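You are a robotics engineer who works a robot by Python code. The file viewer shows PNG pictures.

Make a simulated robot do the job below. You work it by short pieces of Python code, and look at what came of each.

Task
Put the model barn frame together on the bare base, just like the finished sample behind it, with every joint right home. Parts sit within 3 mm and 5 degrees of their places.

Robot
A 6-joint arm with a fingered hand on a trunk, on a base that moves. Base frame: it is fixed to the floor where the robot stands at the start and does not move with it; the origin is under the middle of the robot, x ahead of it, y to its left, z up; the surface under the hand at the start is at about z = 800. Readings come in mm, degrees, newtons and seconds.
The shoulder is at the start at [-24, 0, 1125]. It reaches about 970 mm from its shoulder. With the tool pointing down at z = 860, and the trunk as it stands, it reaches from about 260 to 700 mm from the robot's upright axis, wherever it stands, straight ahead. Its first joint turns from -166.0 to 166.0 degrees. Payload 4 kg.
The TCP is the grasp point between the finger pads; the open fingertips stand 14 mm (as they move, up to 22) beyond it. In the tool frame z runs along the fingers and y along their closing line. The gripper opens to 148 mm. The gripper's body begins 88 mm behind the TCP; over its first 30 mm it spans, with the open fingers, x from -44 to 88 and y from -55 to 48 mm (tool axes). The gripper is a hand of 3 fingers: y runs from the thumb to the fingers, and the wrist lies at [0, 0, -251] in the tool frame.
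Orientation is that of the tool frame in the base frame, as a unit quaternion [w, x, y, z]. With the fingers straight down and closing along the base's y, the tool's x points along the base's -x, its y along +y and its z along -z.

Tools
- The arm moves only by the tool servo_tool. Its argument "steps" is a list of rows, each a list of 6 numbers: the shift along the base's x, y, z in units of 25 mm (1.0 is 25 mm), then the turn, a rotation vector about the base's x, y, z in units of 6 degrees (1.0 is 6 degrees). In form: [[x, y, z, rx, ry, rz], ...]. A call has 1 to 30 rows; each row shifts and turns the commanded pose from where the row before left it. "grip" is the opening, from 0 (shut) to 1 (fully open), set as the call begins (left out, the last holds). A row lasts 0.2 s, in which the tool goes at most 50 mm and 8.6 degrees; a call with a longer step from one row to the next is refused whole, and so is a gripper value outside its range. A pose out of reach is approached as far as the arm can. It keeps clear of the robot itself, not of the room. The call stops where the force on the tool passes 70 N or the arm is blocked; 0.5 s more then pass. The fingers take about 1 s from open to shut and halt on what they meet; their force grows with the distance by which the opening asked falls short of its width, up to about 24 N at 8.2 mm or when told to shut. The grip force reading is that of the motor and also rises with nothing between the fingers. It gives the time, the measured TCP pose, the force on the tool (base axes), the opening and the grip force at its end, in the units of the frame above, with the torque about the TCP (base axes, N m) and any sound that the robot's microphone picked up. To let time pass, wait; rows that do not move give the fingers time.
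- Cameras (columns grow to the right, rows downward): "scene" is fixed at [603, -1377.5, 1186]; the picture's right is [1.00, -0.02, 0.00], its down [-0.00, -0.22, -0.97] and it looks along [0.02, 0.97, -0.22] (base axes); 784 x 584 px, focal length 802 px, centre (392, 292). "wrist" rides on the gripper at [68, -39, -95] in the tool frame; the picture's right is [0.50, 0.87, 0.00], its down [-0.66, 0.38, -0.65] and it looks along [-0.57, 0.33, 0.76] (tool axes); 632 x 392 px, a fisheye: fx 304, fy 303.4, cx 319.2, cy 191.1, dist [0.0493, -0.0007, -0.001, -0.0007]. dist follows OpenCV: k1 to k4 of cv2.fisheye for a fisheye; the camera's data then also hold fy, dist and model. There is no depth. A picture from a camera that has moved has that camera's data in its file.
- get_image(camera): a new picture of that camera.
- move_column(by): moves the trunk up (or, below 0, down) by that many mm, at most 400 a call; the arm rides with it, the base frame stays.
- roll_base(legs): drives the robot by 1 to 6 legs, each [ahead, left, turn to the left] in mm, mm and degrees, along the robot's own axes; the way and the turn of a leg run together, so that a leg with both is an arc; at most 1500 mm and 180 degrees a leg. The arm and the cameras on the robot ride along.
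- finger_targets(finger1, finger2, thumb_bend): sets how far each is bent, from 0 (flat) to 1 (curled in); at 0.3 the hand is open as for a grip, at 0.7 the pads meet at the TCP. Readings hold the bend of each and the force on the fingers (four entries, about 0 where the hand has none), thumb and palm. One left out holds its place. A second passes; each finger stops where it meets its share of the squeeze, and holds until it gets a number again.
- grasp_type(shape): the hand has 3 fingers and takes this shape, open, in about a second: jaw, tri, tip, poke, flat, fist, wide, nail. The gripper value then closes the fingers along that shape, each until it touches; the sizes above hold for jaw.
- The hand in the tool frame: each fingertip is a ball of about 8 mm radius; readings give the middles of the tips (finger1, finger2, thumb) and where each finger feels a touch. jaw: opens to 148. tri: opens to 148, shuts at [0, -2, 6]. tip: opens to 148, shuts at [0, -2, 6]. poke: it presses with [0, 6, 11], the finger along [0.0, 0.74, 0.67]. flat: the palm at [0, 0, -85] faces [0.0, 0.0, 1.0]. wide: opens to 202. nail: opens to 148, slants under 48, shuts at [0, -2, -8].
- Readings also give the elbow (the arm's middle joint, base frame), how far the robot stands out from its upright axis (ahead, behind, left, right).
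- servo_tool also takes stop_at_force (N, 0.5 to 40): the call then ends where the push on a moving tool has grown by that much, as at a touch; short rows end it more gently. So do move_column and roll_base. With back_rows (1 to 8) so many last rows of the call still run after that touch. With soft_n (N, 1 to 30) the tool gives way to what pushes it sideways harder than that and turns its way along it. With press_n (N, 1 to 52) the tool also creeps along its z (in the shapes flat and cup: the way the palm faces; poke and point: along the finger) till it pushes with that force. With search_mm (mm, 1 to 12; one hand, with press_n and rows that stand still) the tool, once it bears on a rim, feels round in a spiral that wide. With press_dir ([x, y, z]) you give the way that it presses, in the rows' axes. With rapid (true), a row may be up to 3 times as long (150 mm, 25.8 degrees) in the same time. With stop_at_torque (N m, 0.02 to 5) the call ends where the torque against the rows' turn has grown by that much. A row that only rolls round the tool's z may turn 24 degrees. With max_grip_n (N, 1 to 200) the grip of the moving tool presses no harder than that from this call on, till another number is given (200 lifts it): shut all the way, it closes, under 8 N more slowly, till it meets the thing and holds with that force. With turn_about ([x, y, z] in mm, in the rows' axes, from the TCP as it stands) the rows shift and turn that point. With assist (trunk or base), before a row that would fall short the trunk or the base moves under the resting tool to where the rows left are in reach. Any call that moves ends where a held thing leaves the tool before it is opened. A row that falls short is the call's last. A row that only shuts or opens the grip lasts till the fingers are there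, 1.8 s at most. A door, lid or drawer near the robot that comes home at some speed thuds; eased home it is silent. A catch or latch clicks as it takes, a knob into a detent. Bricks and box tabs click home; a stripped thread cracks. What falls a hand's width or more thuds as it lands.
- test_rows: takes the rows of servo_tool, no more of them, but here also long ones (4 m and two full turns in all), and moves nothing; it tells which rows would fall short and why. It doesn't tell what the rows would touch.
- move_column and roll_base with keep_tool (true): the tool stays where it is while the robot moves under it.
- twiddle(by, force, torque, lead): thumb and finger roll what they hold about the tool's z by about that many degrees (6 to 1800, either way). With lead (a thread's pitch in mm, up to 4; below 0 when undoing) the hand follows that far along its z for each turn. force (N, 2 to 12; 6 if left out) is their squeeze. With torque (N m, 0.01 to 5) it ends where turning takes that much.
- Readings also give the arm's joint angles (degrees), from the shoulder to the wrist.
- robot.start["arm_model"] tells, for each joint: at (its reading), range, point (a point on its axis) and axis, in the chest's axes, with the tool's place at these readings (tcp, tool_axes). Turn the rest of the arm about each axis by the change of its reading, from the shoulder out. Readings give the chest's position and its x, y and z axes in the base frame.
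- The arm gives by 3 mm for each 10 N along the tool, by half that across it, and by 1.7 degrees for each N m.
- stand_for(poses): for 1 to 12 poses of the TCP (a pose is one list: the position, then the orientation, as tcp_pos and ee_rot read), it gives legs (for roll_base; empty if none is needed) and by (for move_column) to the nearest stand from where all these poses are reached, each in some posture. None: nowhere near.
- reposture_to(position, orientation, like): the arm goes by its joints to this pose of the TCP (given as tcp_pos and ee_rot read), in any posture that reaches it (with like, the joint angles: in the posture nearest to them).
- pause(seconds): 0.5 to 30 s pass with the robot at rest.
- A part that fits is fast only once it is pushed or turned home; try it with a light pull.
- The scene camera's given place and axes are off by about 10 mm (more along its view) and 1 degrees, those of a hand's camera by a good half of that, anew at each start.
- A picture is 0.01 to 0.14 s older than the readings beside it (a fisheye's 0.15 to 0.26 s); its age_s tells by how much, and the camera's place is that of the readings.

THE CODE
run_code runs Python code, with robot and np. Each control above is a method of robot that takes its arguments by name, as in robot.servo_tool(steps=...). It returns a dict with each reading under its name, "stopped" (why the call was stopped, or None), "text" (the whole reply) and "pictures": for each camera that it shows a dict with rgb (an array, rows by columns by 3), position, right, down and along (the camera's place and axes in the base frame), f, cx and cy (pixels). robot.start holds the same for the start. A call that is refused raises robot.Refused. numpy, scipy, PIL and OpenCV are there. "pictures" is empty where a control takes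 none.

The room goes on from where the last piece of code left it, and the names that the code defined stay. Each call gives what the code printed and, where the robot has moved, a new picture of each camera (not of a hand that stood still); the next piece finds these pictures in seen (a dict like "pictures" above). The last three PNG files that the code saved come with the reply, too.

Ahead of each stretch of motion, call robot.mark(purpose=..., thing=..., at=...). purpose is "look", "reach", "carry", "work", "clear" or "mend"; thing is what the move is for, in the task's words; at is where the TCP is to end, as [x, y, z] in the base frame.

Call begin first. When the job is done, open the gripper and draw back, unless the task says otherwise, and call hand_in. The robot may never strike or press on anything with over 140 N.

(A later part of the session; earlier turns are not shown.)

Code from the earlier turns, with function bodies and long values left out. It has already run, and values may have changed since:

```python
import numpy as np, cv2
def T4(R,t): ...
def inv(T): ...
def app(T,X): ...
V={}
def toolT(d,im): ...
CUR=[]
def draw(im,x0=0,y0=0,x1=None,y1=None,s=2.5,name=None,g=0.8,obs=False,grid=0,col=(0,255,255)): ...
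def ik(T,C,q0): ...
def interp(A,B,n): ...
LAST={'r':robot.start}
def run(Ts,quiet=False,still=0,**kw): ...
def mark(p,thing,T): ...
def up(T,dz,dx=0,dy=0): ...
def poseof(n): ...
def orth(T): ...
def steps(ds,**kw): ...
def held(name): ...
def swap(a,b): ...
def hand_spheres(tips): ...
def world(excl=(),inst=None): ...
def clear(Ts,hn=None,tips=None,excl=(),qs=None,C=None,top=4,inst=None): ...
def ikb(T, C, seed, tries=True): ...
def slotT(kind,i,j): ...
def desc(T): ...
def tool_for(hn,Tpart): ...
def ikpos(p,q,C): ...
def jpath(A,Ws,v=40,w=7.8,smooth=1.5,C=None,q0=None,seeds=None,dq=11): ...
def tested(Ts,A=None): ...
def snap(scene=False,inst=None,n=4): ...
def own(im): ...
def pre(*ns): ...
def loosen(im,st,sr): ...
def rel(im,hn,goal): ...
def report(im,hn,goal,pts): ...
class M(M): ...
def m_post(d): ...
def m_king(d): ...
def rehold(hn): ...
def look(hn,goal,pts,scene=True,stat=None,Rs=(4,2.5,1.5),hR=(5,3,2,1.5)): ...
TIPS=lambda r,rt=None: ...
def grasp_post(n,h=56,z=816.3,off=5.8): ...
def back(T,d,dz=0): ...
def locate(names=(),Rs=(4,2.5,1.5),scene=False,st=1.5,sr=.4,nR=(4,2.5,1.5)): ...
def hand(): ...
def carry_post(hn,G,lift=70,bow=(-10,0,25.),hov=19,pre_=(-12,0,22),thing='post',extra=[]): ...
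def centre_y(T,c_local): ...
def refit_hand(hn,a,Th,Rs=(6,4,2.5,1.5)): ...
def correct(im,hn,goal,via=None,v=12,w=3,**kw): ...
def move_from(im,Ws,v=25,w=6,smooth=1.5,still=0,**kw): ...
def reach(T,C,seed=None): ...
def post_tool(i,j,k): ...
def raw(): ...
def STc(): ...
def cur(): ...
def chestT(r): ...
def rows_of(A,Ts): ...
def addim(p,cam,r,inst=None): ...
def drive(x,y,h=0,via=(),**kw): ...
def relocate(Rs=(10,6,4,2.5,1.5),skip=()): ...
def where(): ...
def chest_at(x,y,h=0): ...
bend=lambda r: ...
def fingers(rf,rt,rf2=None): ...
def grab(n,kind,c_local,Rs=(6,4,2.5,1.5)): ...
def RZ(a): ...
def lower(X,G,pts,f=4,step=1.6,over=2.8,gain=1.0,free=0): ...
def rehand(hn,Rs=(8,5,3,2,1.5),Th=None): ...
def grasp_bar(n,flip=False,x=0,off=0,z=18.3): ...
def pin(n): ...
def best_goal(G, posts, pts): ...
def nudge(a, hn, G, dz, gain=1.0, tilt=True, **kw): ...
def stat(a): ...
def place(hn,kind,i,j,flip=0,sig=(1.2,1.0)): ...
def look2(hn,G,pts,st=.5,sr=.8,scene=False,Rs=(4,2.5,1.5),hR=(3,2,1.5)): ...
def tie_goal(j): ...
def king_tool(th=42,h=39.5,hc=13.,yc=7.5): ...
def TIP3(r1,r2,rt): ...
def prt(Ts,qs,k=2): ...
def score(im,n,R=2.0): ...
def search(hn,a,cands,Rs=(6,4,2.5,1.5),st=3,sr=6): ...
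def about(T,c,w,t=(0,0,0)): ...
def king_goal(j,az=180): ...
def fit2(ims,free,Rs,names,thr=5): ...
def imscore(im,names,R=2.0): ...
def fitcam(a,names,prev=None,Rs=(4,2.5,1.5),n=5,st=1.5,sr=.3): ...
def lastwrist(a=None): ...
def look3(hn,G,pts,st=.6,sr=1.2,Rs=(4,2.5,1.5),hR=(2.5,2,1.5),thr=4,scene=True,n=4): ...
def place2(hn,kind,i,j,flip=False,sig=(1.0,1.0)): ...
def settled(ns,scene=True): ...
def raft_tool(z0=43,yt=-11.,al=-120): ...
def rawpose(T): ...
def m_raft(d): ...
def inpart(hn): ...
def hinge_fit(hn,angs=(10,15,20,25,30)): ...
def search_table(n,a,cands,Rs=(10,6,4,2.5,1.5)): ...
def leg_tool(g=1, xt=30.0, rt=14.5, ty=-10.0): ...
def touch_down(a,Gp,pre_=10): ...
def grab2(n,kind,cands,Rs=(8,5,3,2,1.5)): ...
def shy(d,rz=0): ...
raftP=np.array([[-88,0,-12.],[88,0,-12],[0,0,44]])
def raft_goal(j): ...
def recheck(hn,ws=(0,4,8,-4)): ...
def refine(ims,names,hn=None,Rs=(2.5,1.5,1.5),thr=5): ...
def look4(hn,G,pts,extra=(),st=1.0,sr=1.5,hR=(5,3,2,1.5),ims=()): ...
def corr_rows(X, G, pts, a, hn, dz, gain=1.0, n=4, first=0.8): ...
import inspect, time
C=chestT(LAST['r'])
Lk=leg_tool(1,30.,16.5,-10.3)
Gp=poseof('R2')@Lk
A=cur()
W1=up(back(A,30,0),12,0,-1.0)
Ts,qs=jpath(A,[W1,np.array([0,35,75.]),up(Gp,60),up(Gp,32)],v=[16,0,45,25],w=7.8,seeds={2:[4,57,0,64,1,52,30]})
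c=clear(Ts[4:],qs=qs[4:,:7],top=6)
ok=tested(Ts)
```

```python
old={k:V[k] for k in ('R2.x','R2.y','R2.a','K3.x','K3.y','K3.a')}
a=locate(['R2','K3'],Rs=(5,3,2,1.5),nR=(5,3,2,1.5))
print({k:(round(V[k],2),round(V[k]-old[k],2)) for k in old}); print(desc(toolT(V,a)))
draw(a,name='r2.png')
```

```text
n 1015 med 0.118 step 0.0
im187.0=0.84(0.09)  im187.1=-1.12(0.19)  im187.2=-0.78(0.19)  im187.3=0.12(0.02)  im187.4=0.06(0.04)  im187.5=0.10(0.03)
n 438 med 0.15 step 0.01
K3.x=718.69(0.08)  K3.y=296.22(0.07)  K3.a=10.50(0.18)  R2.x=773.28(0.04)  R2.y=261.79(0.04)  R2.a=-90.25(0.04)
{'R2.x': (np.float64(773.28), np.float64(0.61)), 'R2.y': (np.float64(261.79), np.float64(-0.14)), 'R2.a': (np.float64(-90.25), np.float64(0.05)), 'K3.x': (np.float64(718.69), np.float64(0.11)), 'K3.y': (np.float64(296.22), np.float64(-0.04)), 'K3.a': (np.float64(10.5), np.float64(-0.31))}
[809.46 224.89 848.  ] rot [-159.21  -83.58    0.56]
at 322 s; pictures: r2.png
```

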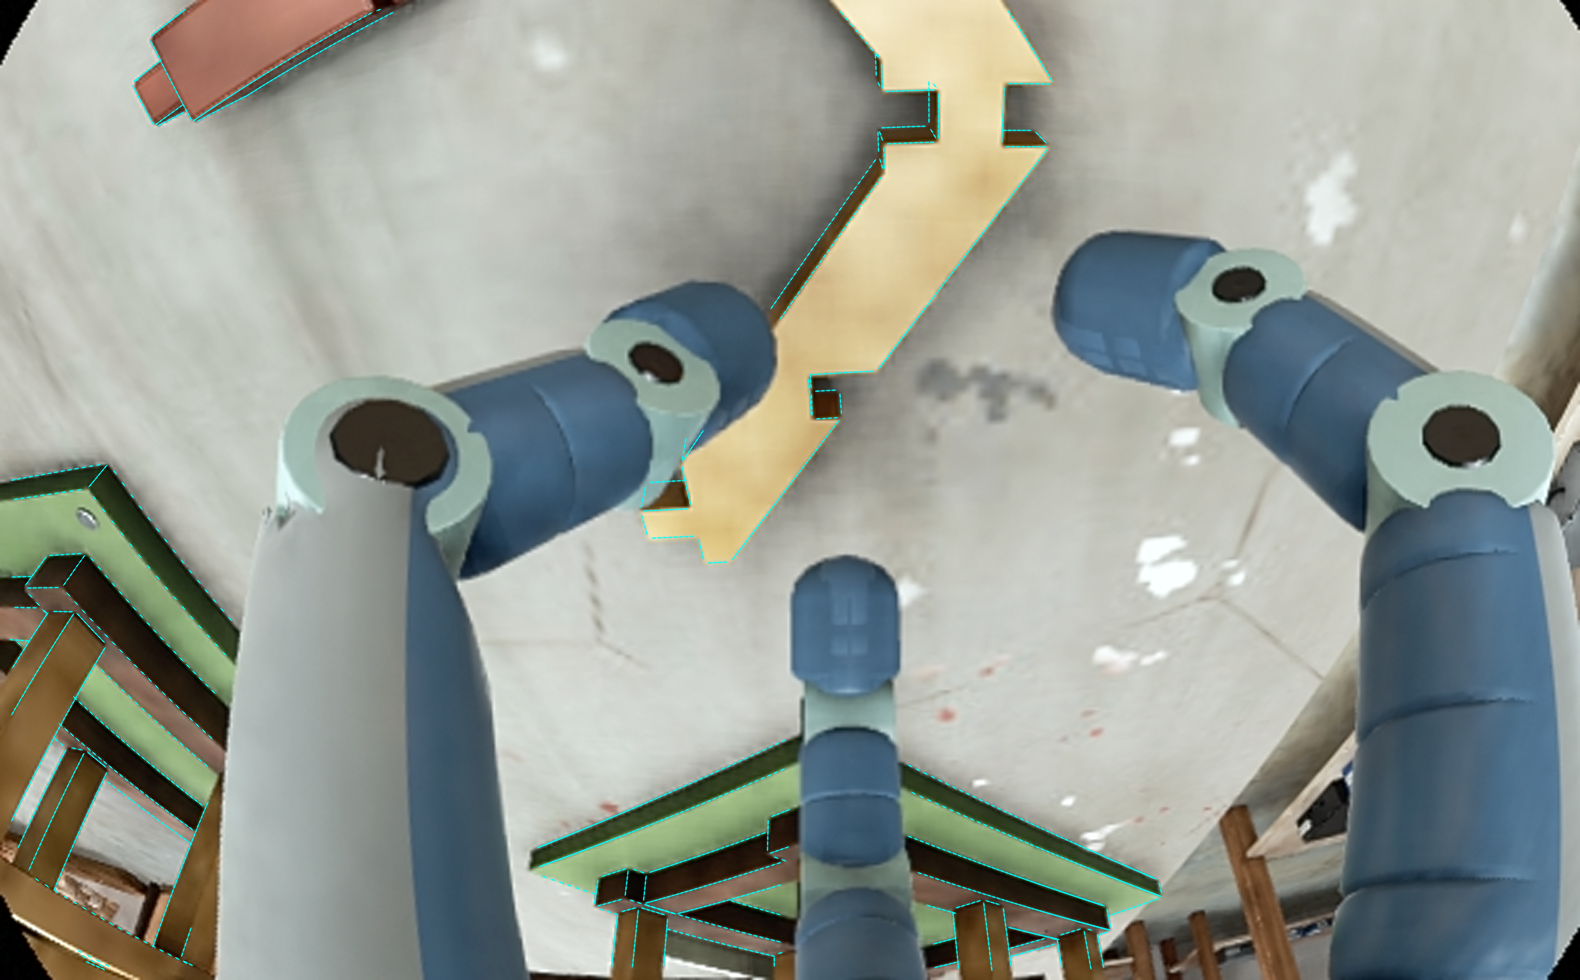

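```python
Gp=poseof('R2')@Lk
def gaps(Tt,P):
    tp=app(inv(P)@Tt,LAST['r']['fingertips']); k=V['r_k']; kb=V['r_kb']
    top=lambda p:(p[2]-(V['r_top']-k*abs(p[0])))/np.hypot(k,1)-8
    bot=lambda p:((V['r_bot']-kb*abs(p[0]))-p[2])/np.hypot(kb,1)-8
    print('  tips',tp.round(1).tolist(),'gaps',round(top(tp[0]),1),round(top(tp[1]),1),round(bot(tp[2]),1))
print([k for k in V if k.startswith('r_')])
gaps(Gp,poseof('R2'))
r=touch_down(a,Gp); hand()
r=steps([[0,0,0]]*2)
pv=lastwrist(); a=snap(); fitcam(a,list(CUR),pv,n=3); print(desc(inv(Gp)@toolT(V,a)),toolT(V,a)[2,3]-V['tz']); gaps(toolT(V,a),poseof('R2'))
draw(a,name='r2.png')
```

```text
['r_t', 'r_k', 'r_top', 'r_bot', 'r_nw', 'r_px', 'r_fw', 'r_end', 'r_sw', 'r_nz', 'r_pz', 'r_fl', 'r_sz', 'r_kb', 'r_seat']
  tips [[18.5, -4.2, 76.2], [77.2, -3.7, 36.1], [23.5, -4.4, 19.5]] gaps 2.7 2.5 3.6
t 325.1 stop None tcp [813.9, 224.0, 815.0] F [-0.1, -0.2, 3.0] Tq [-0.07, -0.01, 0.01] grip 42.0 1.2
  bend [0.52, 0.52, 0.62] forces [0.1, 1.4, 0.0, 0.0, 0.0, 0.0] tips [[36.7, 20.4, 4.8], [-35.2, 20.4, 6.0], [0.0, -23.7, 5.9]] touch [None, [-36.4, 20.7, 15.1], None]
t 326.0 stop None tcp [813.9, 224.0, 815.4] F [-0.3, 0.0, 2.8] Tq [-0.07, -0.01, 0.01] grip 41.3 1.1
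n 1153 med 0.131 step 0.0
  cam scores [910, 910, 909] [-0.4  -2.68 -1.21  0.07  0.19  0.02]
[ 0.12 -0.01 -0.09] rot [-0.07  0.    0.13] 15.39101896956663
  tips [[19.5, -5.0, 77.1], [79.9, -4.7, 35.0], [23.3, -4.5, 19.6]] gaps 4.0 3.1 3.6
at 326 s; pictures: scene, wrist, r2.png
```

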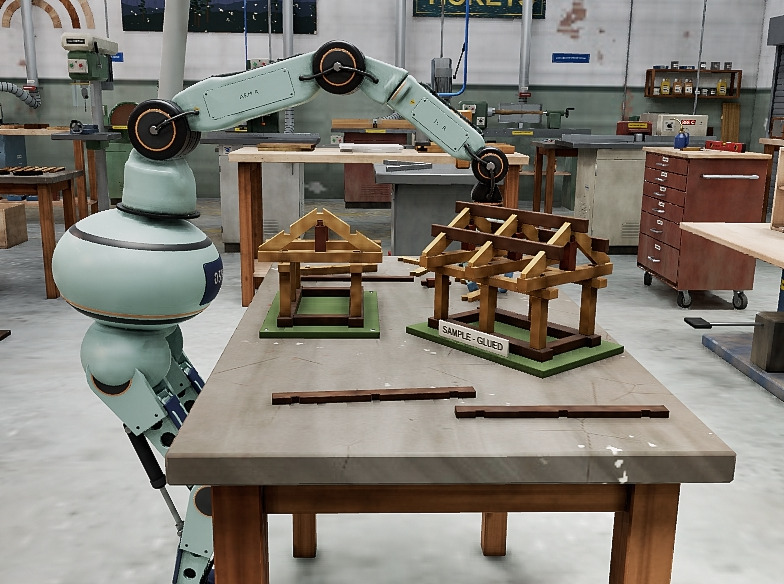

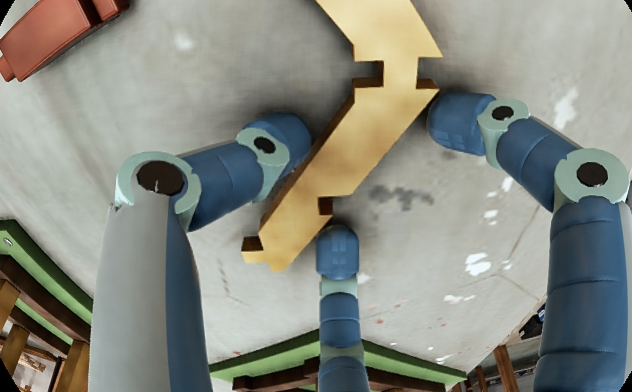

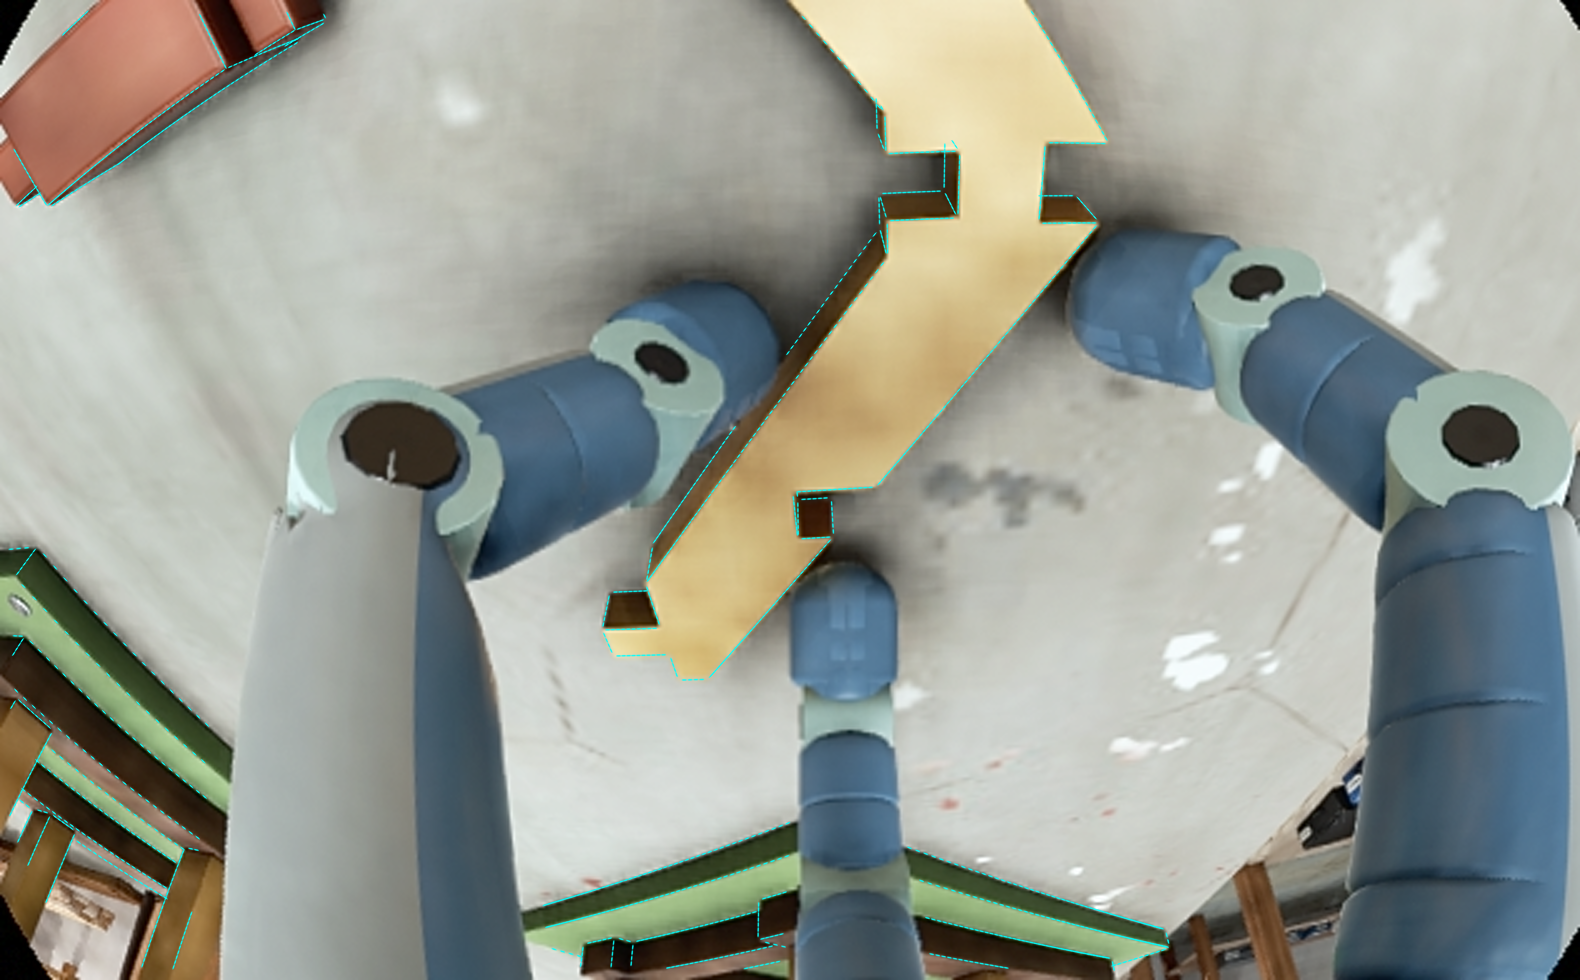

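```python
fingers(35.5,13.5)
hn,a=grab2('R2','raft',[lambda T:T]+[ (lambda T,w=w,d=d: T4(np.eye(3),[0,d,0])@about(T,[42,0,47],np.array([.83,0,-.56])*w)) for w in (0,5,-5) for d in (2,-2)])
draw(a,name='r2.png')
```

```text
t 327.3 stop None tcp [813.9, 224.0, 815.1] F [1.1, -0.9, 2.1] Tq [0.02, 0.02, -0.01] grip 30.2 5.3
  bend [0.55, 0.54, 0.66] forces [1.8, 2.5, 0.1, 0.1, 6.4, 0.0] tips [[29.5, 19.5, 5.7], [-31.7, 19.5, 5.6], [0.4, -15.2, 6.1]] touch [[30.2, 13.7, 4.7], [-31.5, 12.9, 6.9], [0.0, -11.9, 9.3]]
n 765 med 0.112 step 0.003
  cam scores [629, 476] [-0.39 -2.79 -1.29  0.17  0.14  0.04]
  scores [238, 237, 237, 237, 59, 40, 28]
n 352 med 0.194 step 0.003
  shifted [ 2.69 -0.56  2.39] rot [-0.37 -0.48  0.33] z 15.18591813977207
  tips in part [[21.1, -4.5, 69.2], [71.4, -4.7, 34.3], [25.2, -3.8, 24.1]] touch [[17.2, -5.4, 64.9], [67.4, -3.4, 29.0], [27.4, -0.6, 26.6]]
at 327 s; pictures: scene, wrist, r2.png
```

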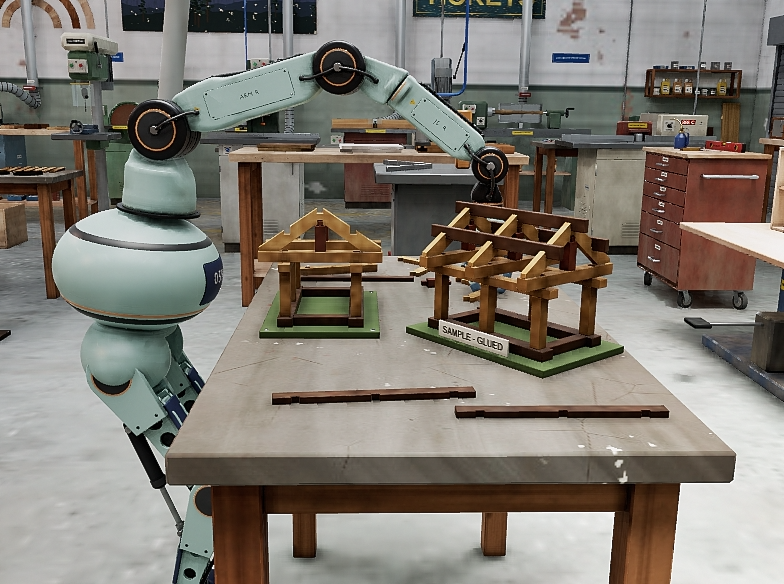

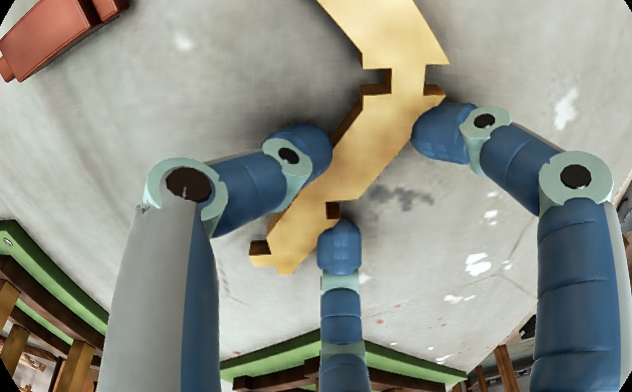

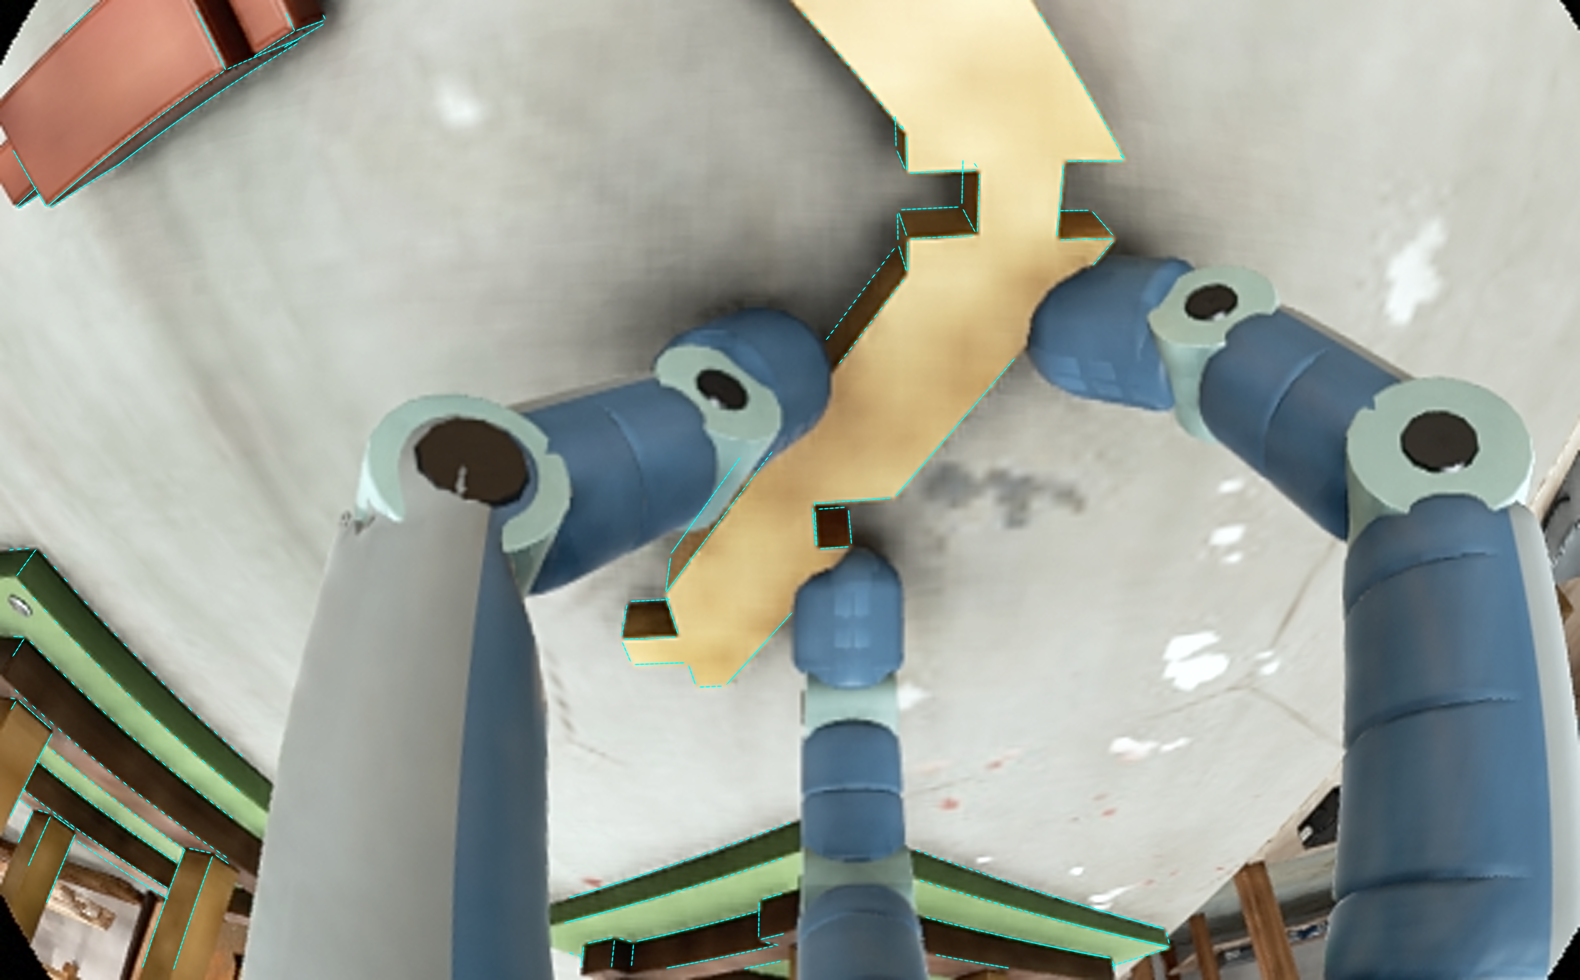

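```python
G=raft_goal(0)
mark('carry','rafter pair',tool_for(hn,G))
r=steps([[0,0,2],[0,0,4],[0,0,7],[0,0,10],[0,0,12],[0,0,10],[0,0,0],[0,0,0]]); hand()
hn,a=recheck(hn)
draw(a,name='r2.png')
```

```text
t 329.0 stop None tcp [812.6, 225.7, 858.8] F [0.1, 0.5, 0.5] Tq [-0.02, 0.01, -0.02] grip 31.9 7.2
  bend [0.54, 0.55, 0.68] forces [2.4, 3.9, 0.0, 0.1, 6.6, 0.1] tips [[32.7, 17.7, 8.1], [-29.6, 17.9, 6.4], [-0.3, -15.2, 9.1]] touch [[33.0, 11.4, 8.2], [-30.2, 12.2, 7.6], [0.2, -10.1, 7.9]]
n 1255 med 0.126 step 0.0
  cam scores [985, 985] [-0.71 -1.1  -1.76  0.04  0.11  0.07]
  scores [192, 78, 77, 68]
n 329 med 0.286 step 0.003
  tips in part [[19.3, -3.3, 70.3], [70.7, -3.7, 35.0], [27.6, -4.5, 24.5]] touch [[15.5, -3.8, 65.3], [67.8, -3.0, 29.9], [30.2, -5.2, 29.0]]
  moved [-1.41  7.24 -0.28] rot [ 3.75  0.05 -4.17]
at 329 s; pictures: scene, wrist, r2.png
```

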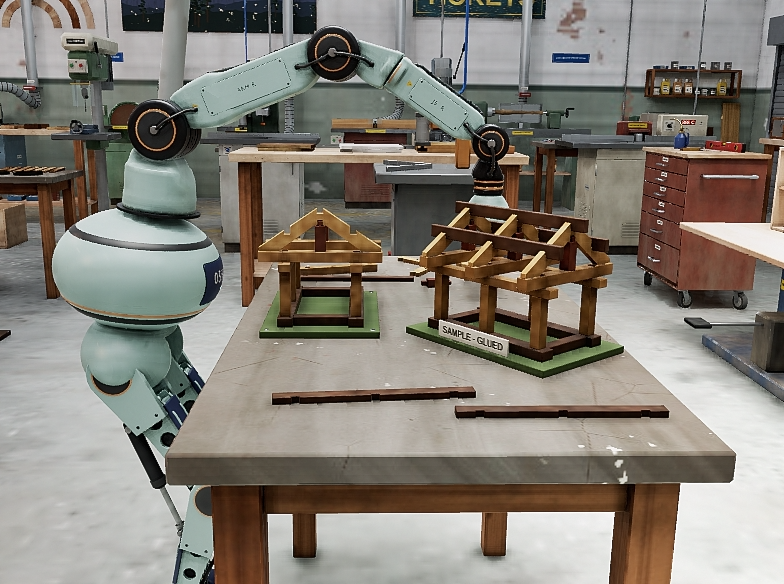

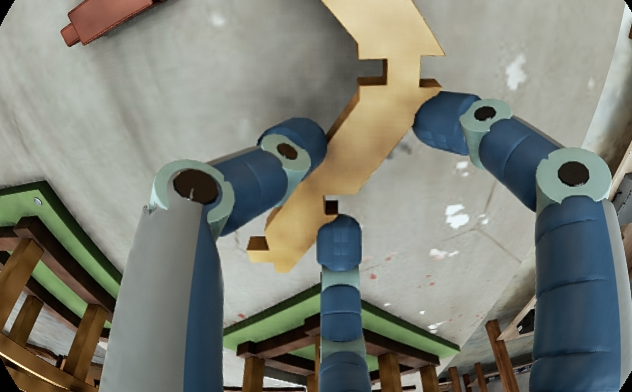

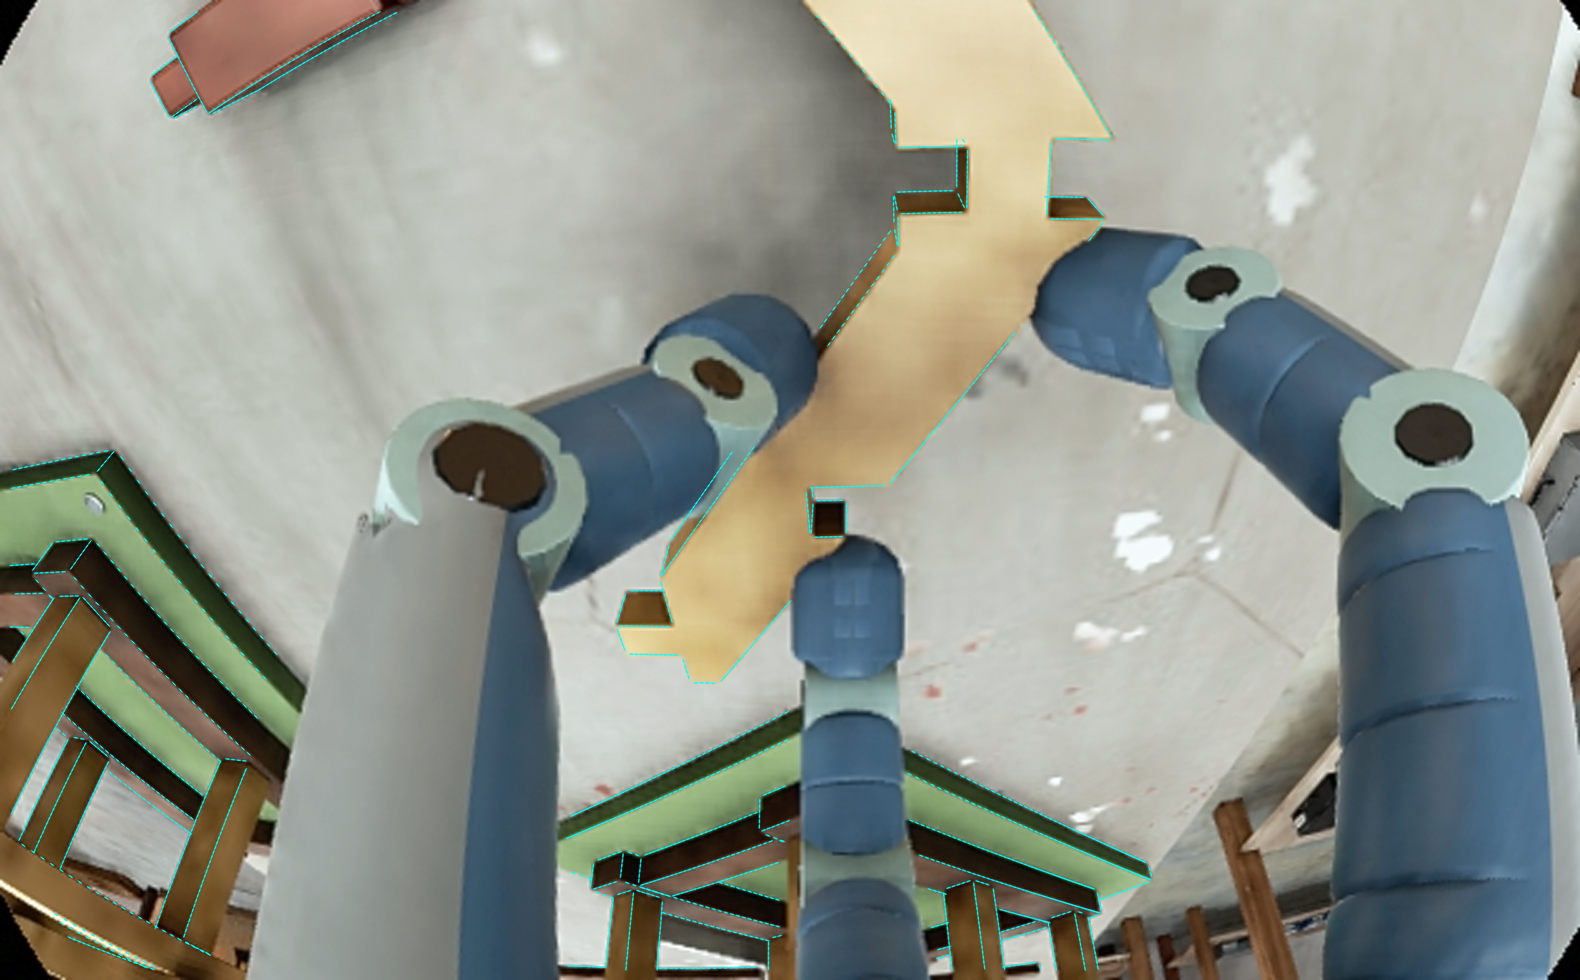

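```python
Tg=tool_for(hn,G); A=cur(); C=chestT(LAST['r'])
Hv=up(Tg,30,-3,10)
qg,e=ik(Hv,C,[-7,44,0,139,96,-90,45]); print(qg.round(),e, ik(Tg,C,qg))
for bow in ([0,40,60.],[20,60,70.]):
    Ts,qs=jpath(A,[up(A,0.1),np.array(bow),up(Tg,48,0,45),Hv],v=[22,0,40,18],w=6.9,seeds={2:qg})
    clear(Ts,hn,qs=qs[:,:7],excl=[hn],top=6); tested(Ts)
prt(Ts,qs)
print('at goal'); clear([Tg],hn,qs=[qg],excl=[hn],top=8)
```

```text
[-10.  36.   0. 145.  95. -87.  43.] 6.541731097089743e-11 (array([ -7.92,  41.86,   0.  , 142.7 ,  92.3 , -87.16,  47.05]), np.float64(2.9402695016493647e-13))
  rows 25 min [-19.   2.   0.  67.   2. -88.  31.] max [  8.  51.   0. 151. 100.  53.  43.] end [-10.  36.   0. 145.  95. -87.  43.]
  clear: Bking00-th2 13.0 @24, Btie00-held 18.0 @24, Bking00-held 19.6 @24, Bpost10-held 29.8 @24, Bpost11-held 30.3 @12, Bplate10-held 30.8 @11
  test: would fall short: row 14, 15, 16 (row 14: joint 3 at its end (1 is at the shoulder); short by 11.0 mm and 3.0 degrees; another posture of the arm reaches the last pose; with assist the robot looks for a place from which the rows are in reach)
  rows 25 min [-20.   3.   0.  67.   2. -88.  31.] max [  7.  51.   0. 150. 100.  53.  43.] end [-10.  36.   0. 145.  95. -87.  43.]
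  clear: Bking00-th2 13.0 @24, Btie00-held 18.0 @24, Bking00-held 19.6 @24, Bpost10-held 29.8 @24, Bpost-10-held 33.0 @24, table-held 35.9 @0
  test: would fall short: row 15, 16 (row 15: joint 3 at its end (1 is at the shoulder); short by 19.0 mm and 4.0 degrees; another posture of the arm reaches the last pose; with assist the robot looks for a place from which the rows are in reach)
[[ 810  227  862    2    2 -100    4   51    0   67    2   53   31]
 [ 784  235  900   16   10  -98    6   40    0   85   11   40   32]
 [ 755  239  935   31   11  -94    7   29    0  101   21   26   32]
 [ 725  239  965   46    5  -89    6   20    0  115   30   12   33]
 [ 691  234  991   57   -6  -82    3   12    0  127   41   -2   34]
 [ 653  223 1012   64  -22  -74   -2    6    0  137   52  -18   35]
 [ 610  205 1027   65  -41  -64   -8    3    0  144   64  -35   36]
 [ 566  181 1035   58  -61  -55  -15    4    0  149   75  -51   37]
 [ 528  156 1036   46  -78  -44  -19    9    0  150   85  -65   38]
 [ 497  134 1033   32  -90  -30  -20   17    0  149   92  -75   38]
 [ 471  114 1028   17  -97  -15  -19   27    0  146   99  -84   39]
 [ 457   89 1018    9  -99   -6  -14   34    0  145   99  -88   41]
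 [ 455   69 1007    9  -99   -6  -10   36    0  145   95  -87   43]]
at goal
  clear: Btie00-held -6.0 @0, Bking00-held 0.1 @0, Bking00-th2 5.0 @0, Btie00-th1 7.0 @0, Bpost10-held 8.8 @0, Bpost-10-held 8.8 @0, Bplate10-held 14.7 @0, Bplate-10-held 15.0 @0
at 329 s; pictures: scene, wrist
```

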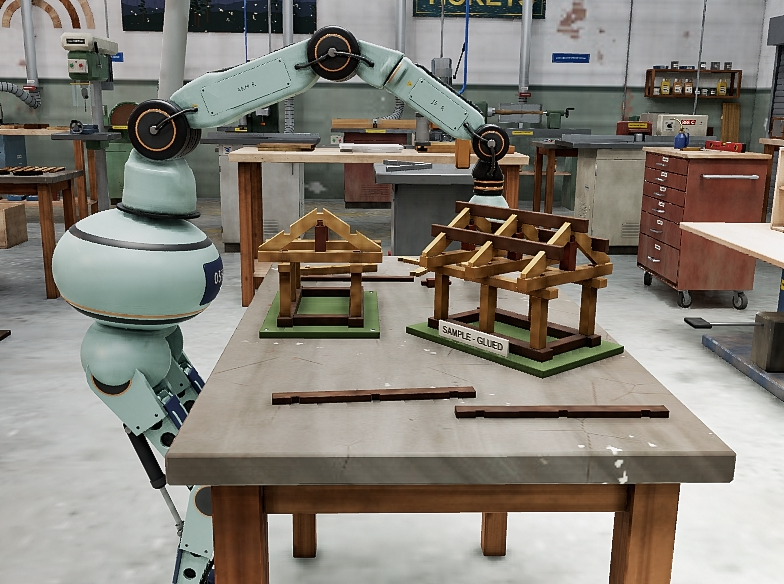

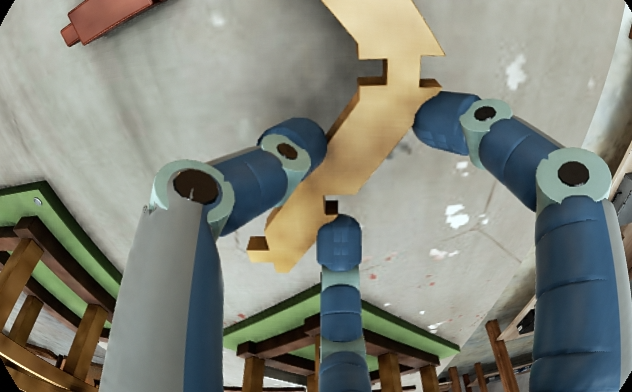

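```python
for bow,w2 in (([55,30,55.],(46,14,45)),([70,40,55.],(46,20,45)),([60,50,45.],(44,15,50))):
    Ts,qs=jpath(A,[up(A,0.1),np.array(bow),up(Tg,*w2),Hv],v=[22,0,40,16],w=6.9,seeds={2:qg})
    clear(Ts,hn,qs=qs[:,:7],excl=[hn],top=7); tested(Ts)
prt(Ts,qs)
```

```text
rows 26 min [-17.  10.   0.  67.   2. -88.  31.] max [  8.  52.   0. 145. 100.  53.  43.] end [-10.  36.   0. 145.  95. -87.  43.]
  clear: Bking00-th2 13.0 @25, Btie00-held 18.0 @25, Bking00-held 19.6 @25, Bpost11-held 24.3 @15, Bpost10-held 29.8 @25, Bpost-10-held 33.0 @25, table-held 34.0 @0
  test: every row is in reach
  rows 26 min [-17.  12.   0.  66.   2. -88.  31.] max [  7.  52.   0. 145.  99.  53.  43.] end [-10.  36.   0. 145.  95. -87.  43.]
  clear: Bking00-th2 13.0 @25, Btie00-held 18.0 @25, Bking00-held 19.6 @25, Bpost11-held 27.5 @15, Bpost10-held 29.8 @25, Bpost-10-held 33.0 @25, table-held 34.1 @0
  test: every row is in reach
  rows 26 min [-18.  12.   0.  67.   2. -88.  31.] max [  7.  52.   0. 145. 100.  53.  43.] end [-10.  36.   0. 145.  95. -87.  43.]
  clear: Bking00-th2 13.0 @25, Btie00-held 18.0 @25, Bpost11-held 18.5 @15, Bking00-held 19.6 @25, Bplate10-held 28.1 @15, Bpost10-held 29.8 @25, Bpost-10-held 33.0 @25
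  test: every row is in reach
[[ 812  226  861    2    1 -100    4   52    0   67    2   53   31]
 [ 801  232  889   17    9  -98    6   43    0   81   11   41   31]
 [ 785  234  916   32   11  -94    7   34    0   94   20   27   32]
 [ 764  233  941   46    6  -89    6   27    0  107   30   13   33]
 [ 738  227  963   57   -5  -82    4   20    0  118   40   -1   33]
 [ 704  217  983   63  -21  -75    0   15    0  128   51  -16   34]
 [ 663  202 1000   63  -40  -66   -6   12    0  135   62  -33   35]
 [ 617  181 1011   57  -60  -57  -12   12    0  140   73  -48   35]
 [ 571  160 1018   46  -77  -45  -16   15    0  143   83  -62   36]
 [ 530  139 1021   32  -89  -32  -18   21    0  143   91  -74   36]
 [ 495  120 1021   18  -97  -17  -18   28    0  142   98  -83   37]
 [ 469   99 1018    9  -99   -6  -15   34    0  142  100  -88   39]
 [ 457   73 1009    9  -99   -6  -11   36    0  145   96  -87   42]]
at 329 s; pictures: scene, wrist
```

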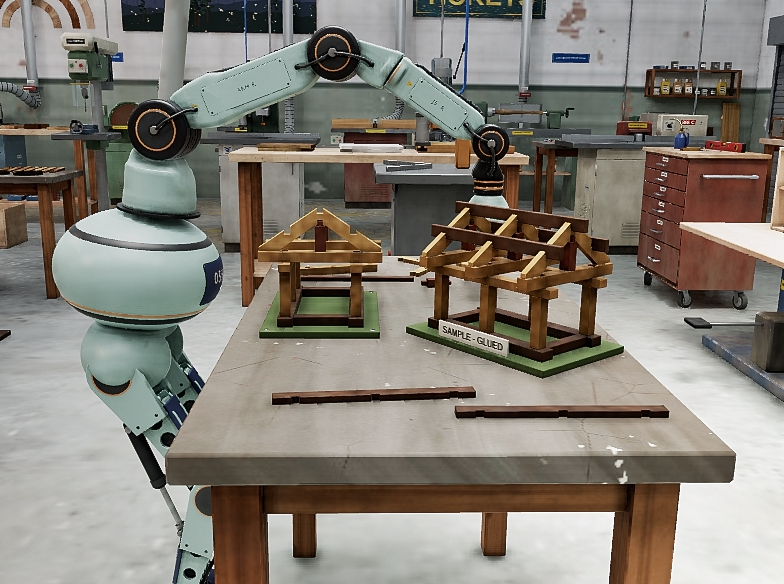

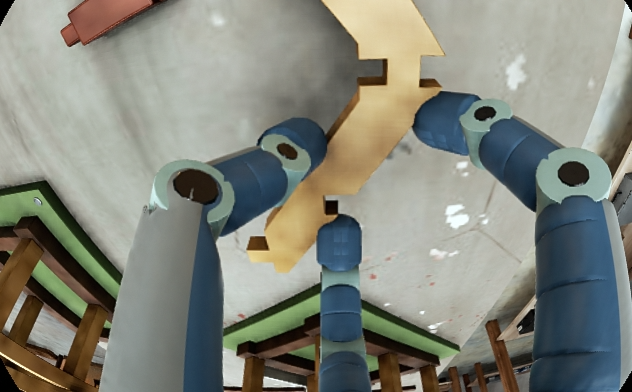

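```python
Ts,qs=jpath(A,[up(A,0.1),np.array([70,35,65.]),up(Tg,48,20,45),Hv],v=[22,0,40,16],w=6.7,seeds={2:qg})
c=clear(Ts,hn,qs=qs[:,:7],excl=[hn],top=7); ok=tested(Ts)
if ok and c>10:
    r=run(Ts,still=2); hand()
    Hprev=held(hn).copy(); hn=rehold(hn); pv=lastwrist(); a,b=snap(True); fitcam(a,[m for m in CUR if m!=hn],pv,n=4)
    H=search(hn,a,[about(Hprev,[42,0,47],np.array([.83,0,-.56])*w) for w in (0,-3,-6,3)],Rs=(8,5,3,2,1.5)); inpart(hn); print('  moved',desc(inv(Hprev)@H))
    X=report(a,hn,G,raftP)
    draw(a,name='r2.png')
```

```text
rows 27 min [-17.  10.   0.  66.   2. -88.  31.] max [  8.  52.   0. 145.  99.  53.  43.] end [-10.  36.   0. 145.  95. -87.  43.]
  clear: Bking00-th2 13.0 @26, Btie00-held 18.0 @26, Bking00-held 19.6 @26, Bpost10-held 29.8 @26, Bpost-10-held 33.0 @26, Bpost11-held 33.8 @16, table-held 34.2 @0
  test: every row is in reach
t 334.9 stop None tcp [453.0, 69.1, 1010.0] F [0.1, 0.4, -0.4] Tq [-0.02, 0.04, 0.01] grip 31.9 6.8
  bend [0.54, 0.56, 0.68] forces [2.4, 3.8, 0.0, 0.0, 6.5, 0.0] tips [[33.1, 16.9, 7.4], [-28.8, 17.6, 5.4], [-0.3, -15.2, 9.1]] touch [[32.9, 11.4, 8.0], [-28.6, 11.3, 7.0], [-0.7, -10.7, 8.7]]
n 985 med 0.282 step 0.001
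  cam scores [584, 582, 573, 460] [-0.13  1.97 -0.18  0.01 -0.2   0.21]
  scores [207, 204, 203, 203]
n 321 med 0.26 step 0.004
  tips in part [[18.9, -4.7, 70.0], [70.2, -5.1, 35.4], [28.0, -4.3, 24.6]] touch [[15.9, -4.4, 65.3], [66.4, -3.9, 30.3], [30.9, -4.4, 28.0]]
  moved [-0.44 -0.83 -0.11] rot [-1.03  0.11  0.41]
  rel [  4.4  -10.71  32.09] rot [-0.99  0.    0.51]  pts [[4.4, -11.7, 32.11], [4.39, -10.14, 32.08], [4.4, -9.95, 32.09]]
at 335 s; pictures: scene, wrist, r2.png
```

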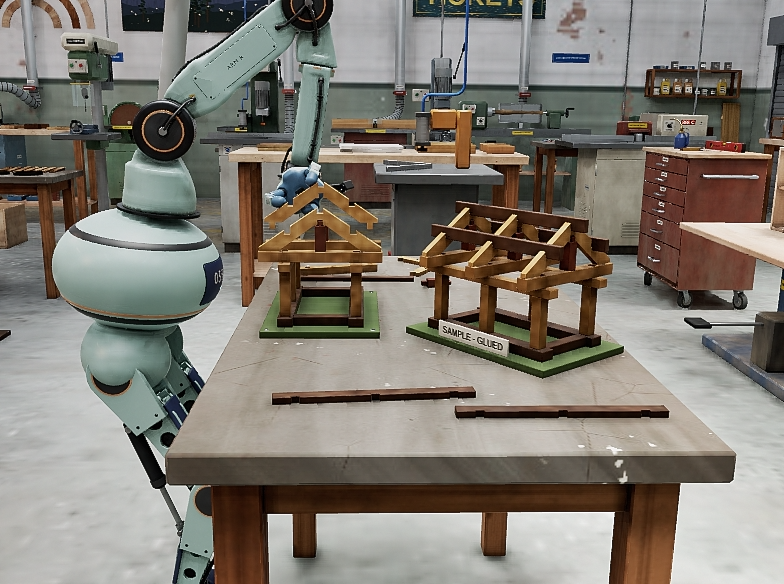

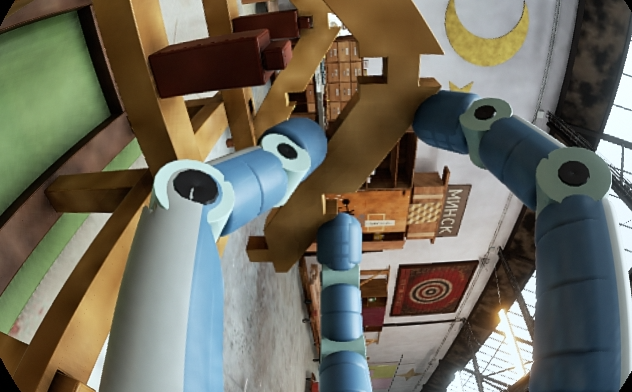

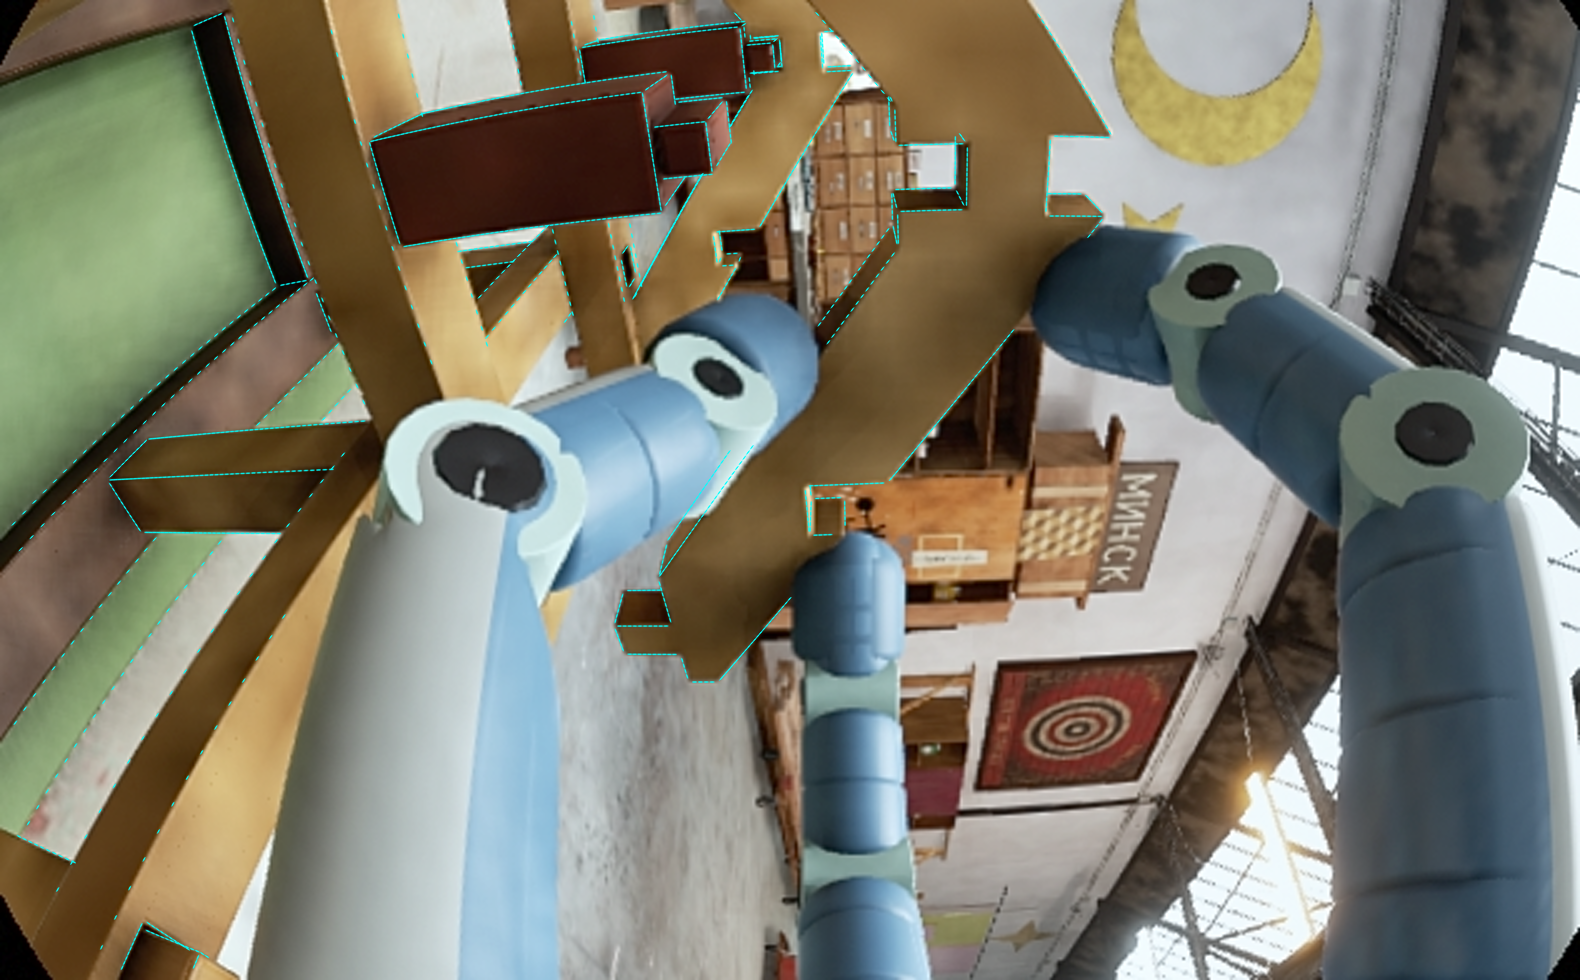

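```python
B=up(G,15.5)@inv(held(hn)); Tt=toolT(V,a)
clear(interp(Tt,B,5),hn,excl=[hn],top=5)
r=nudge(a,hn,G,15.5)
hn,a,b,X=look4(hn,G,raftP)
draw(a,name='r2.png'); draw(b,240,170,400,290,s=8,name='r2s.png')
```

```text
  clear: Btie00-held 3.5 @4, Bking00-th2 5.1 @4, Bking00-held 7.6 @4, Btie00-th1 20.1 @4, Bpost10-held 21.4 @4
t 336.4 stop None tcp [458.7, 58.7, 993.9] F [0.4, 0.1, 0.0] Tq [-0.01, 0.0, -0.01] grip 31.9 6.3
n 871 med 0.332 step 0.001
  cam scores [462, 461, 455] [-0.36  1.73 -0.11 -0.06 -0.09  0.11]
n 332 med 0.273 step 0.015
n 385 med 0.275 step 0.002
  rel [-0.28  0.31 15.08] rot [-0.44 -0.03  0.04]  pts [[-0.28, 0.16, 15.03], [-0.28, 0.28, 15.13], [-0.31, 0.64, 15.08]]
  moved in hand [ 0.03 -0.08 -0.02] rot [-0.01 -0.03  0.06]
at 336 s; pictures: scene, wrist, r2.png, r2s.png
```

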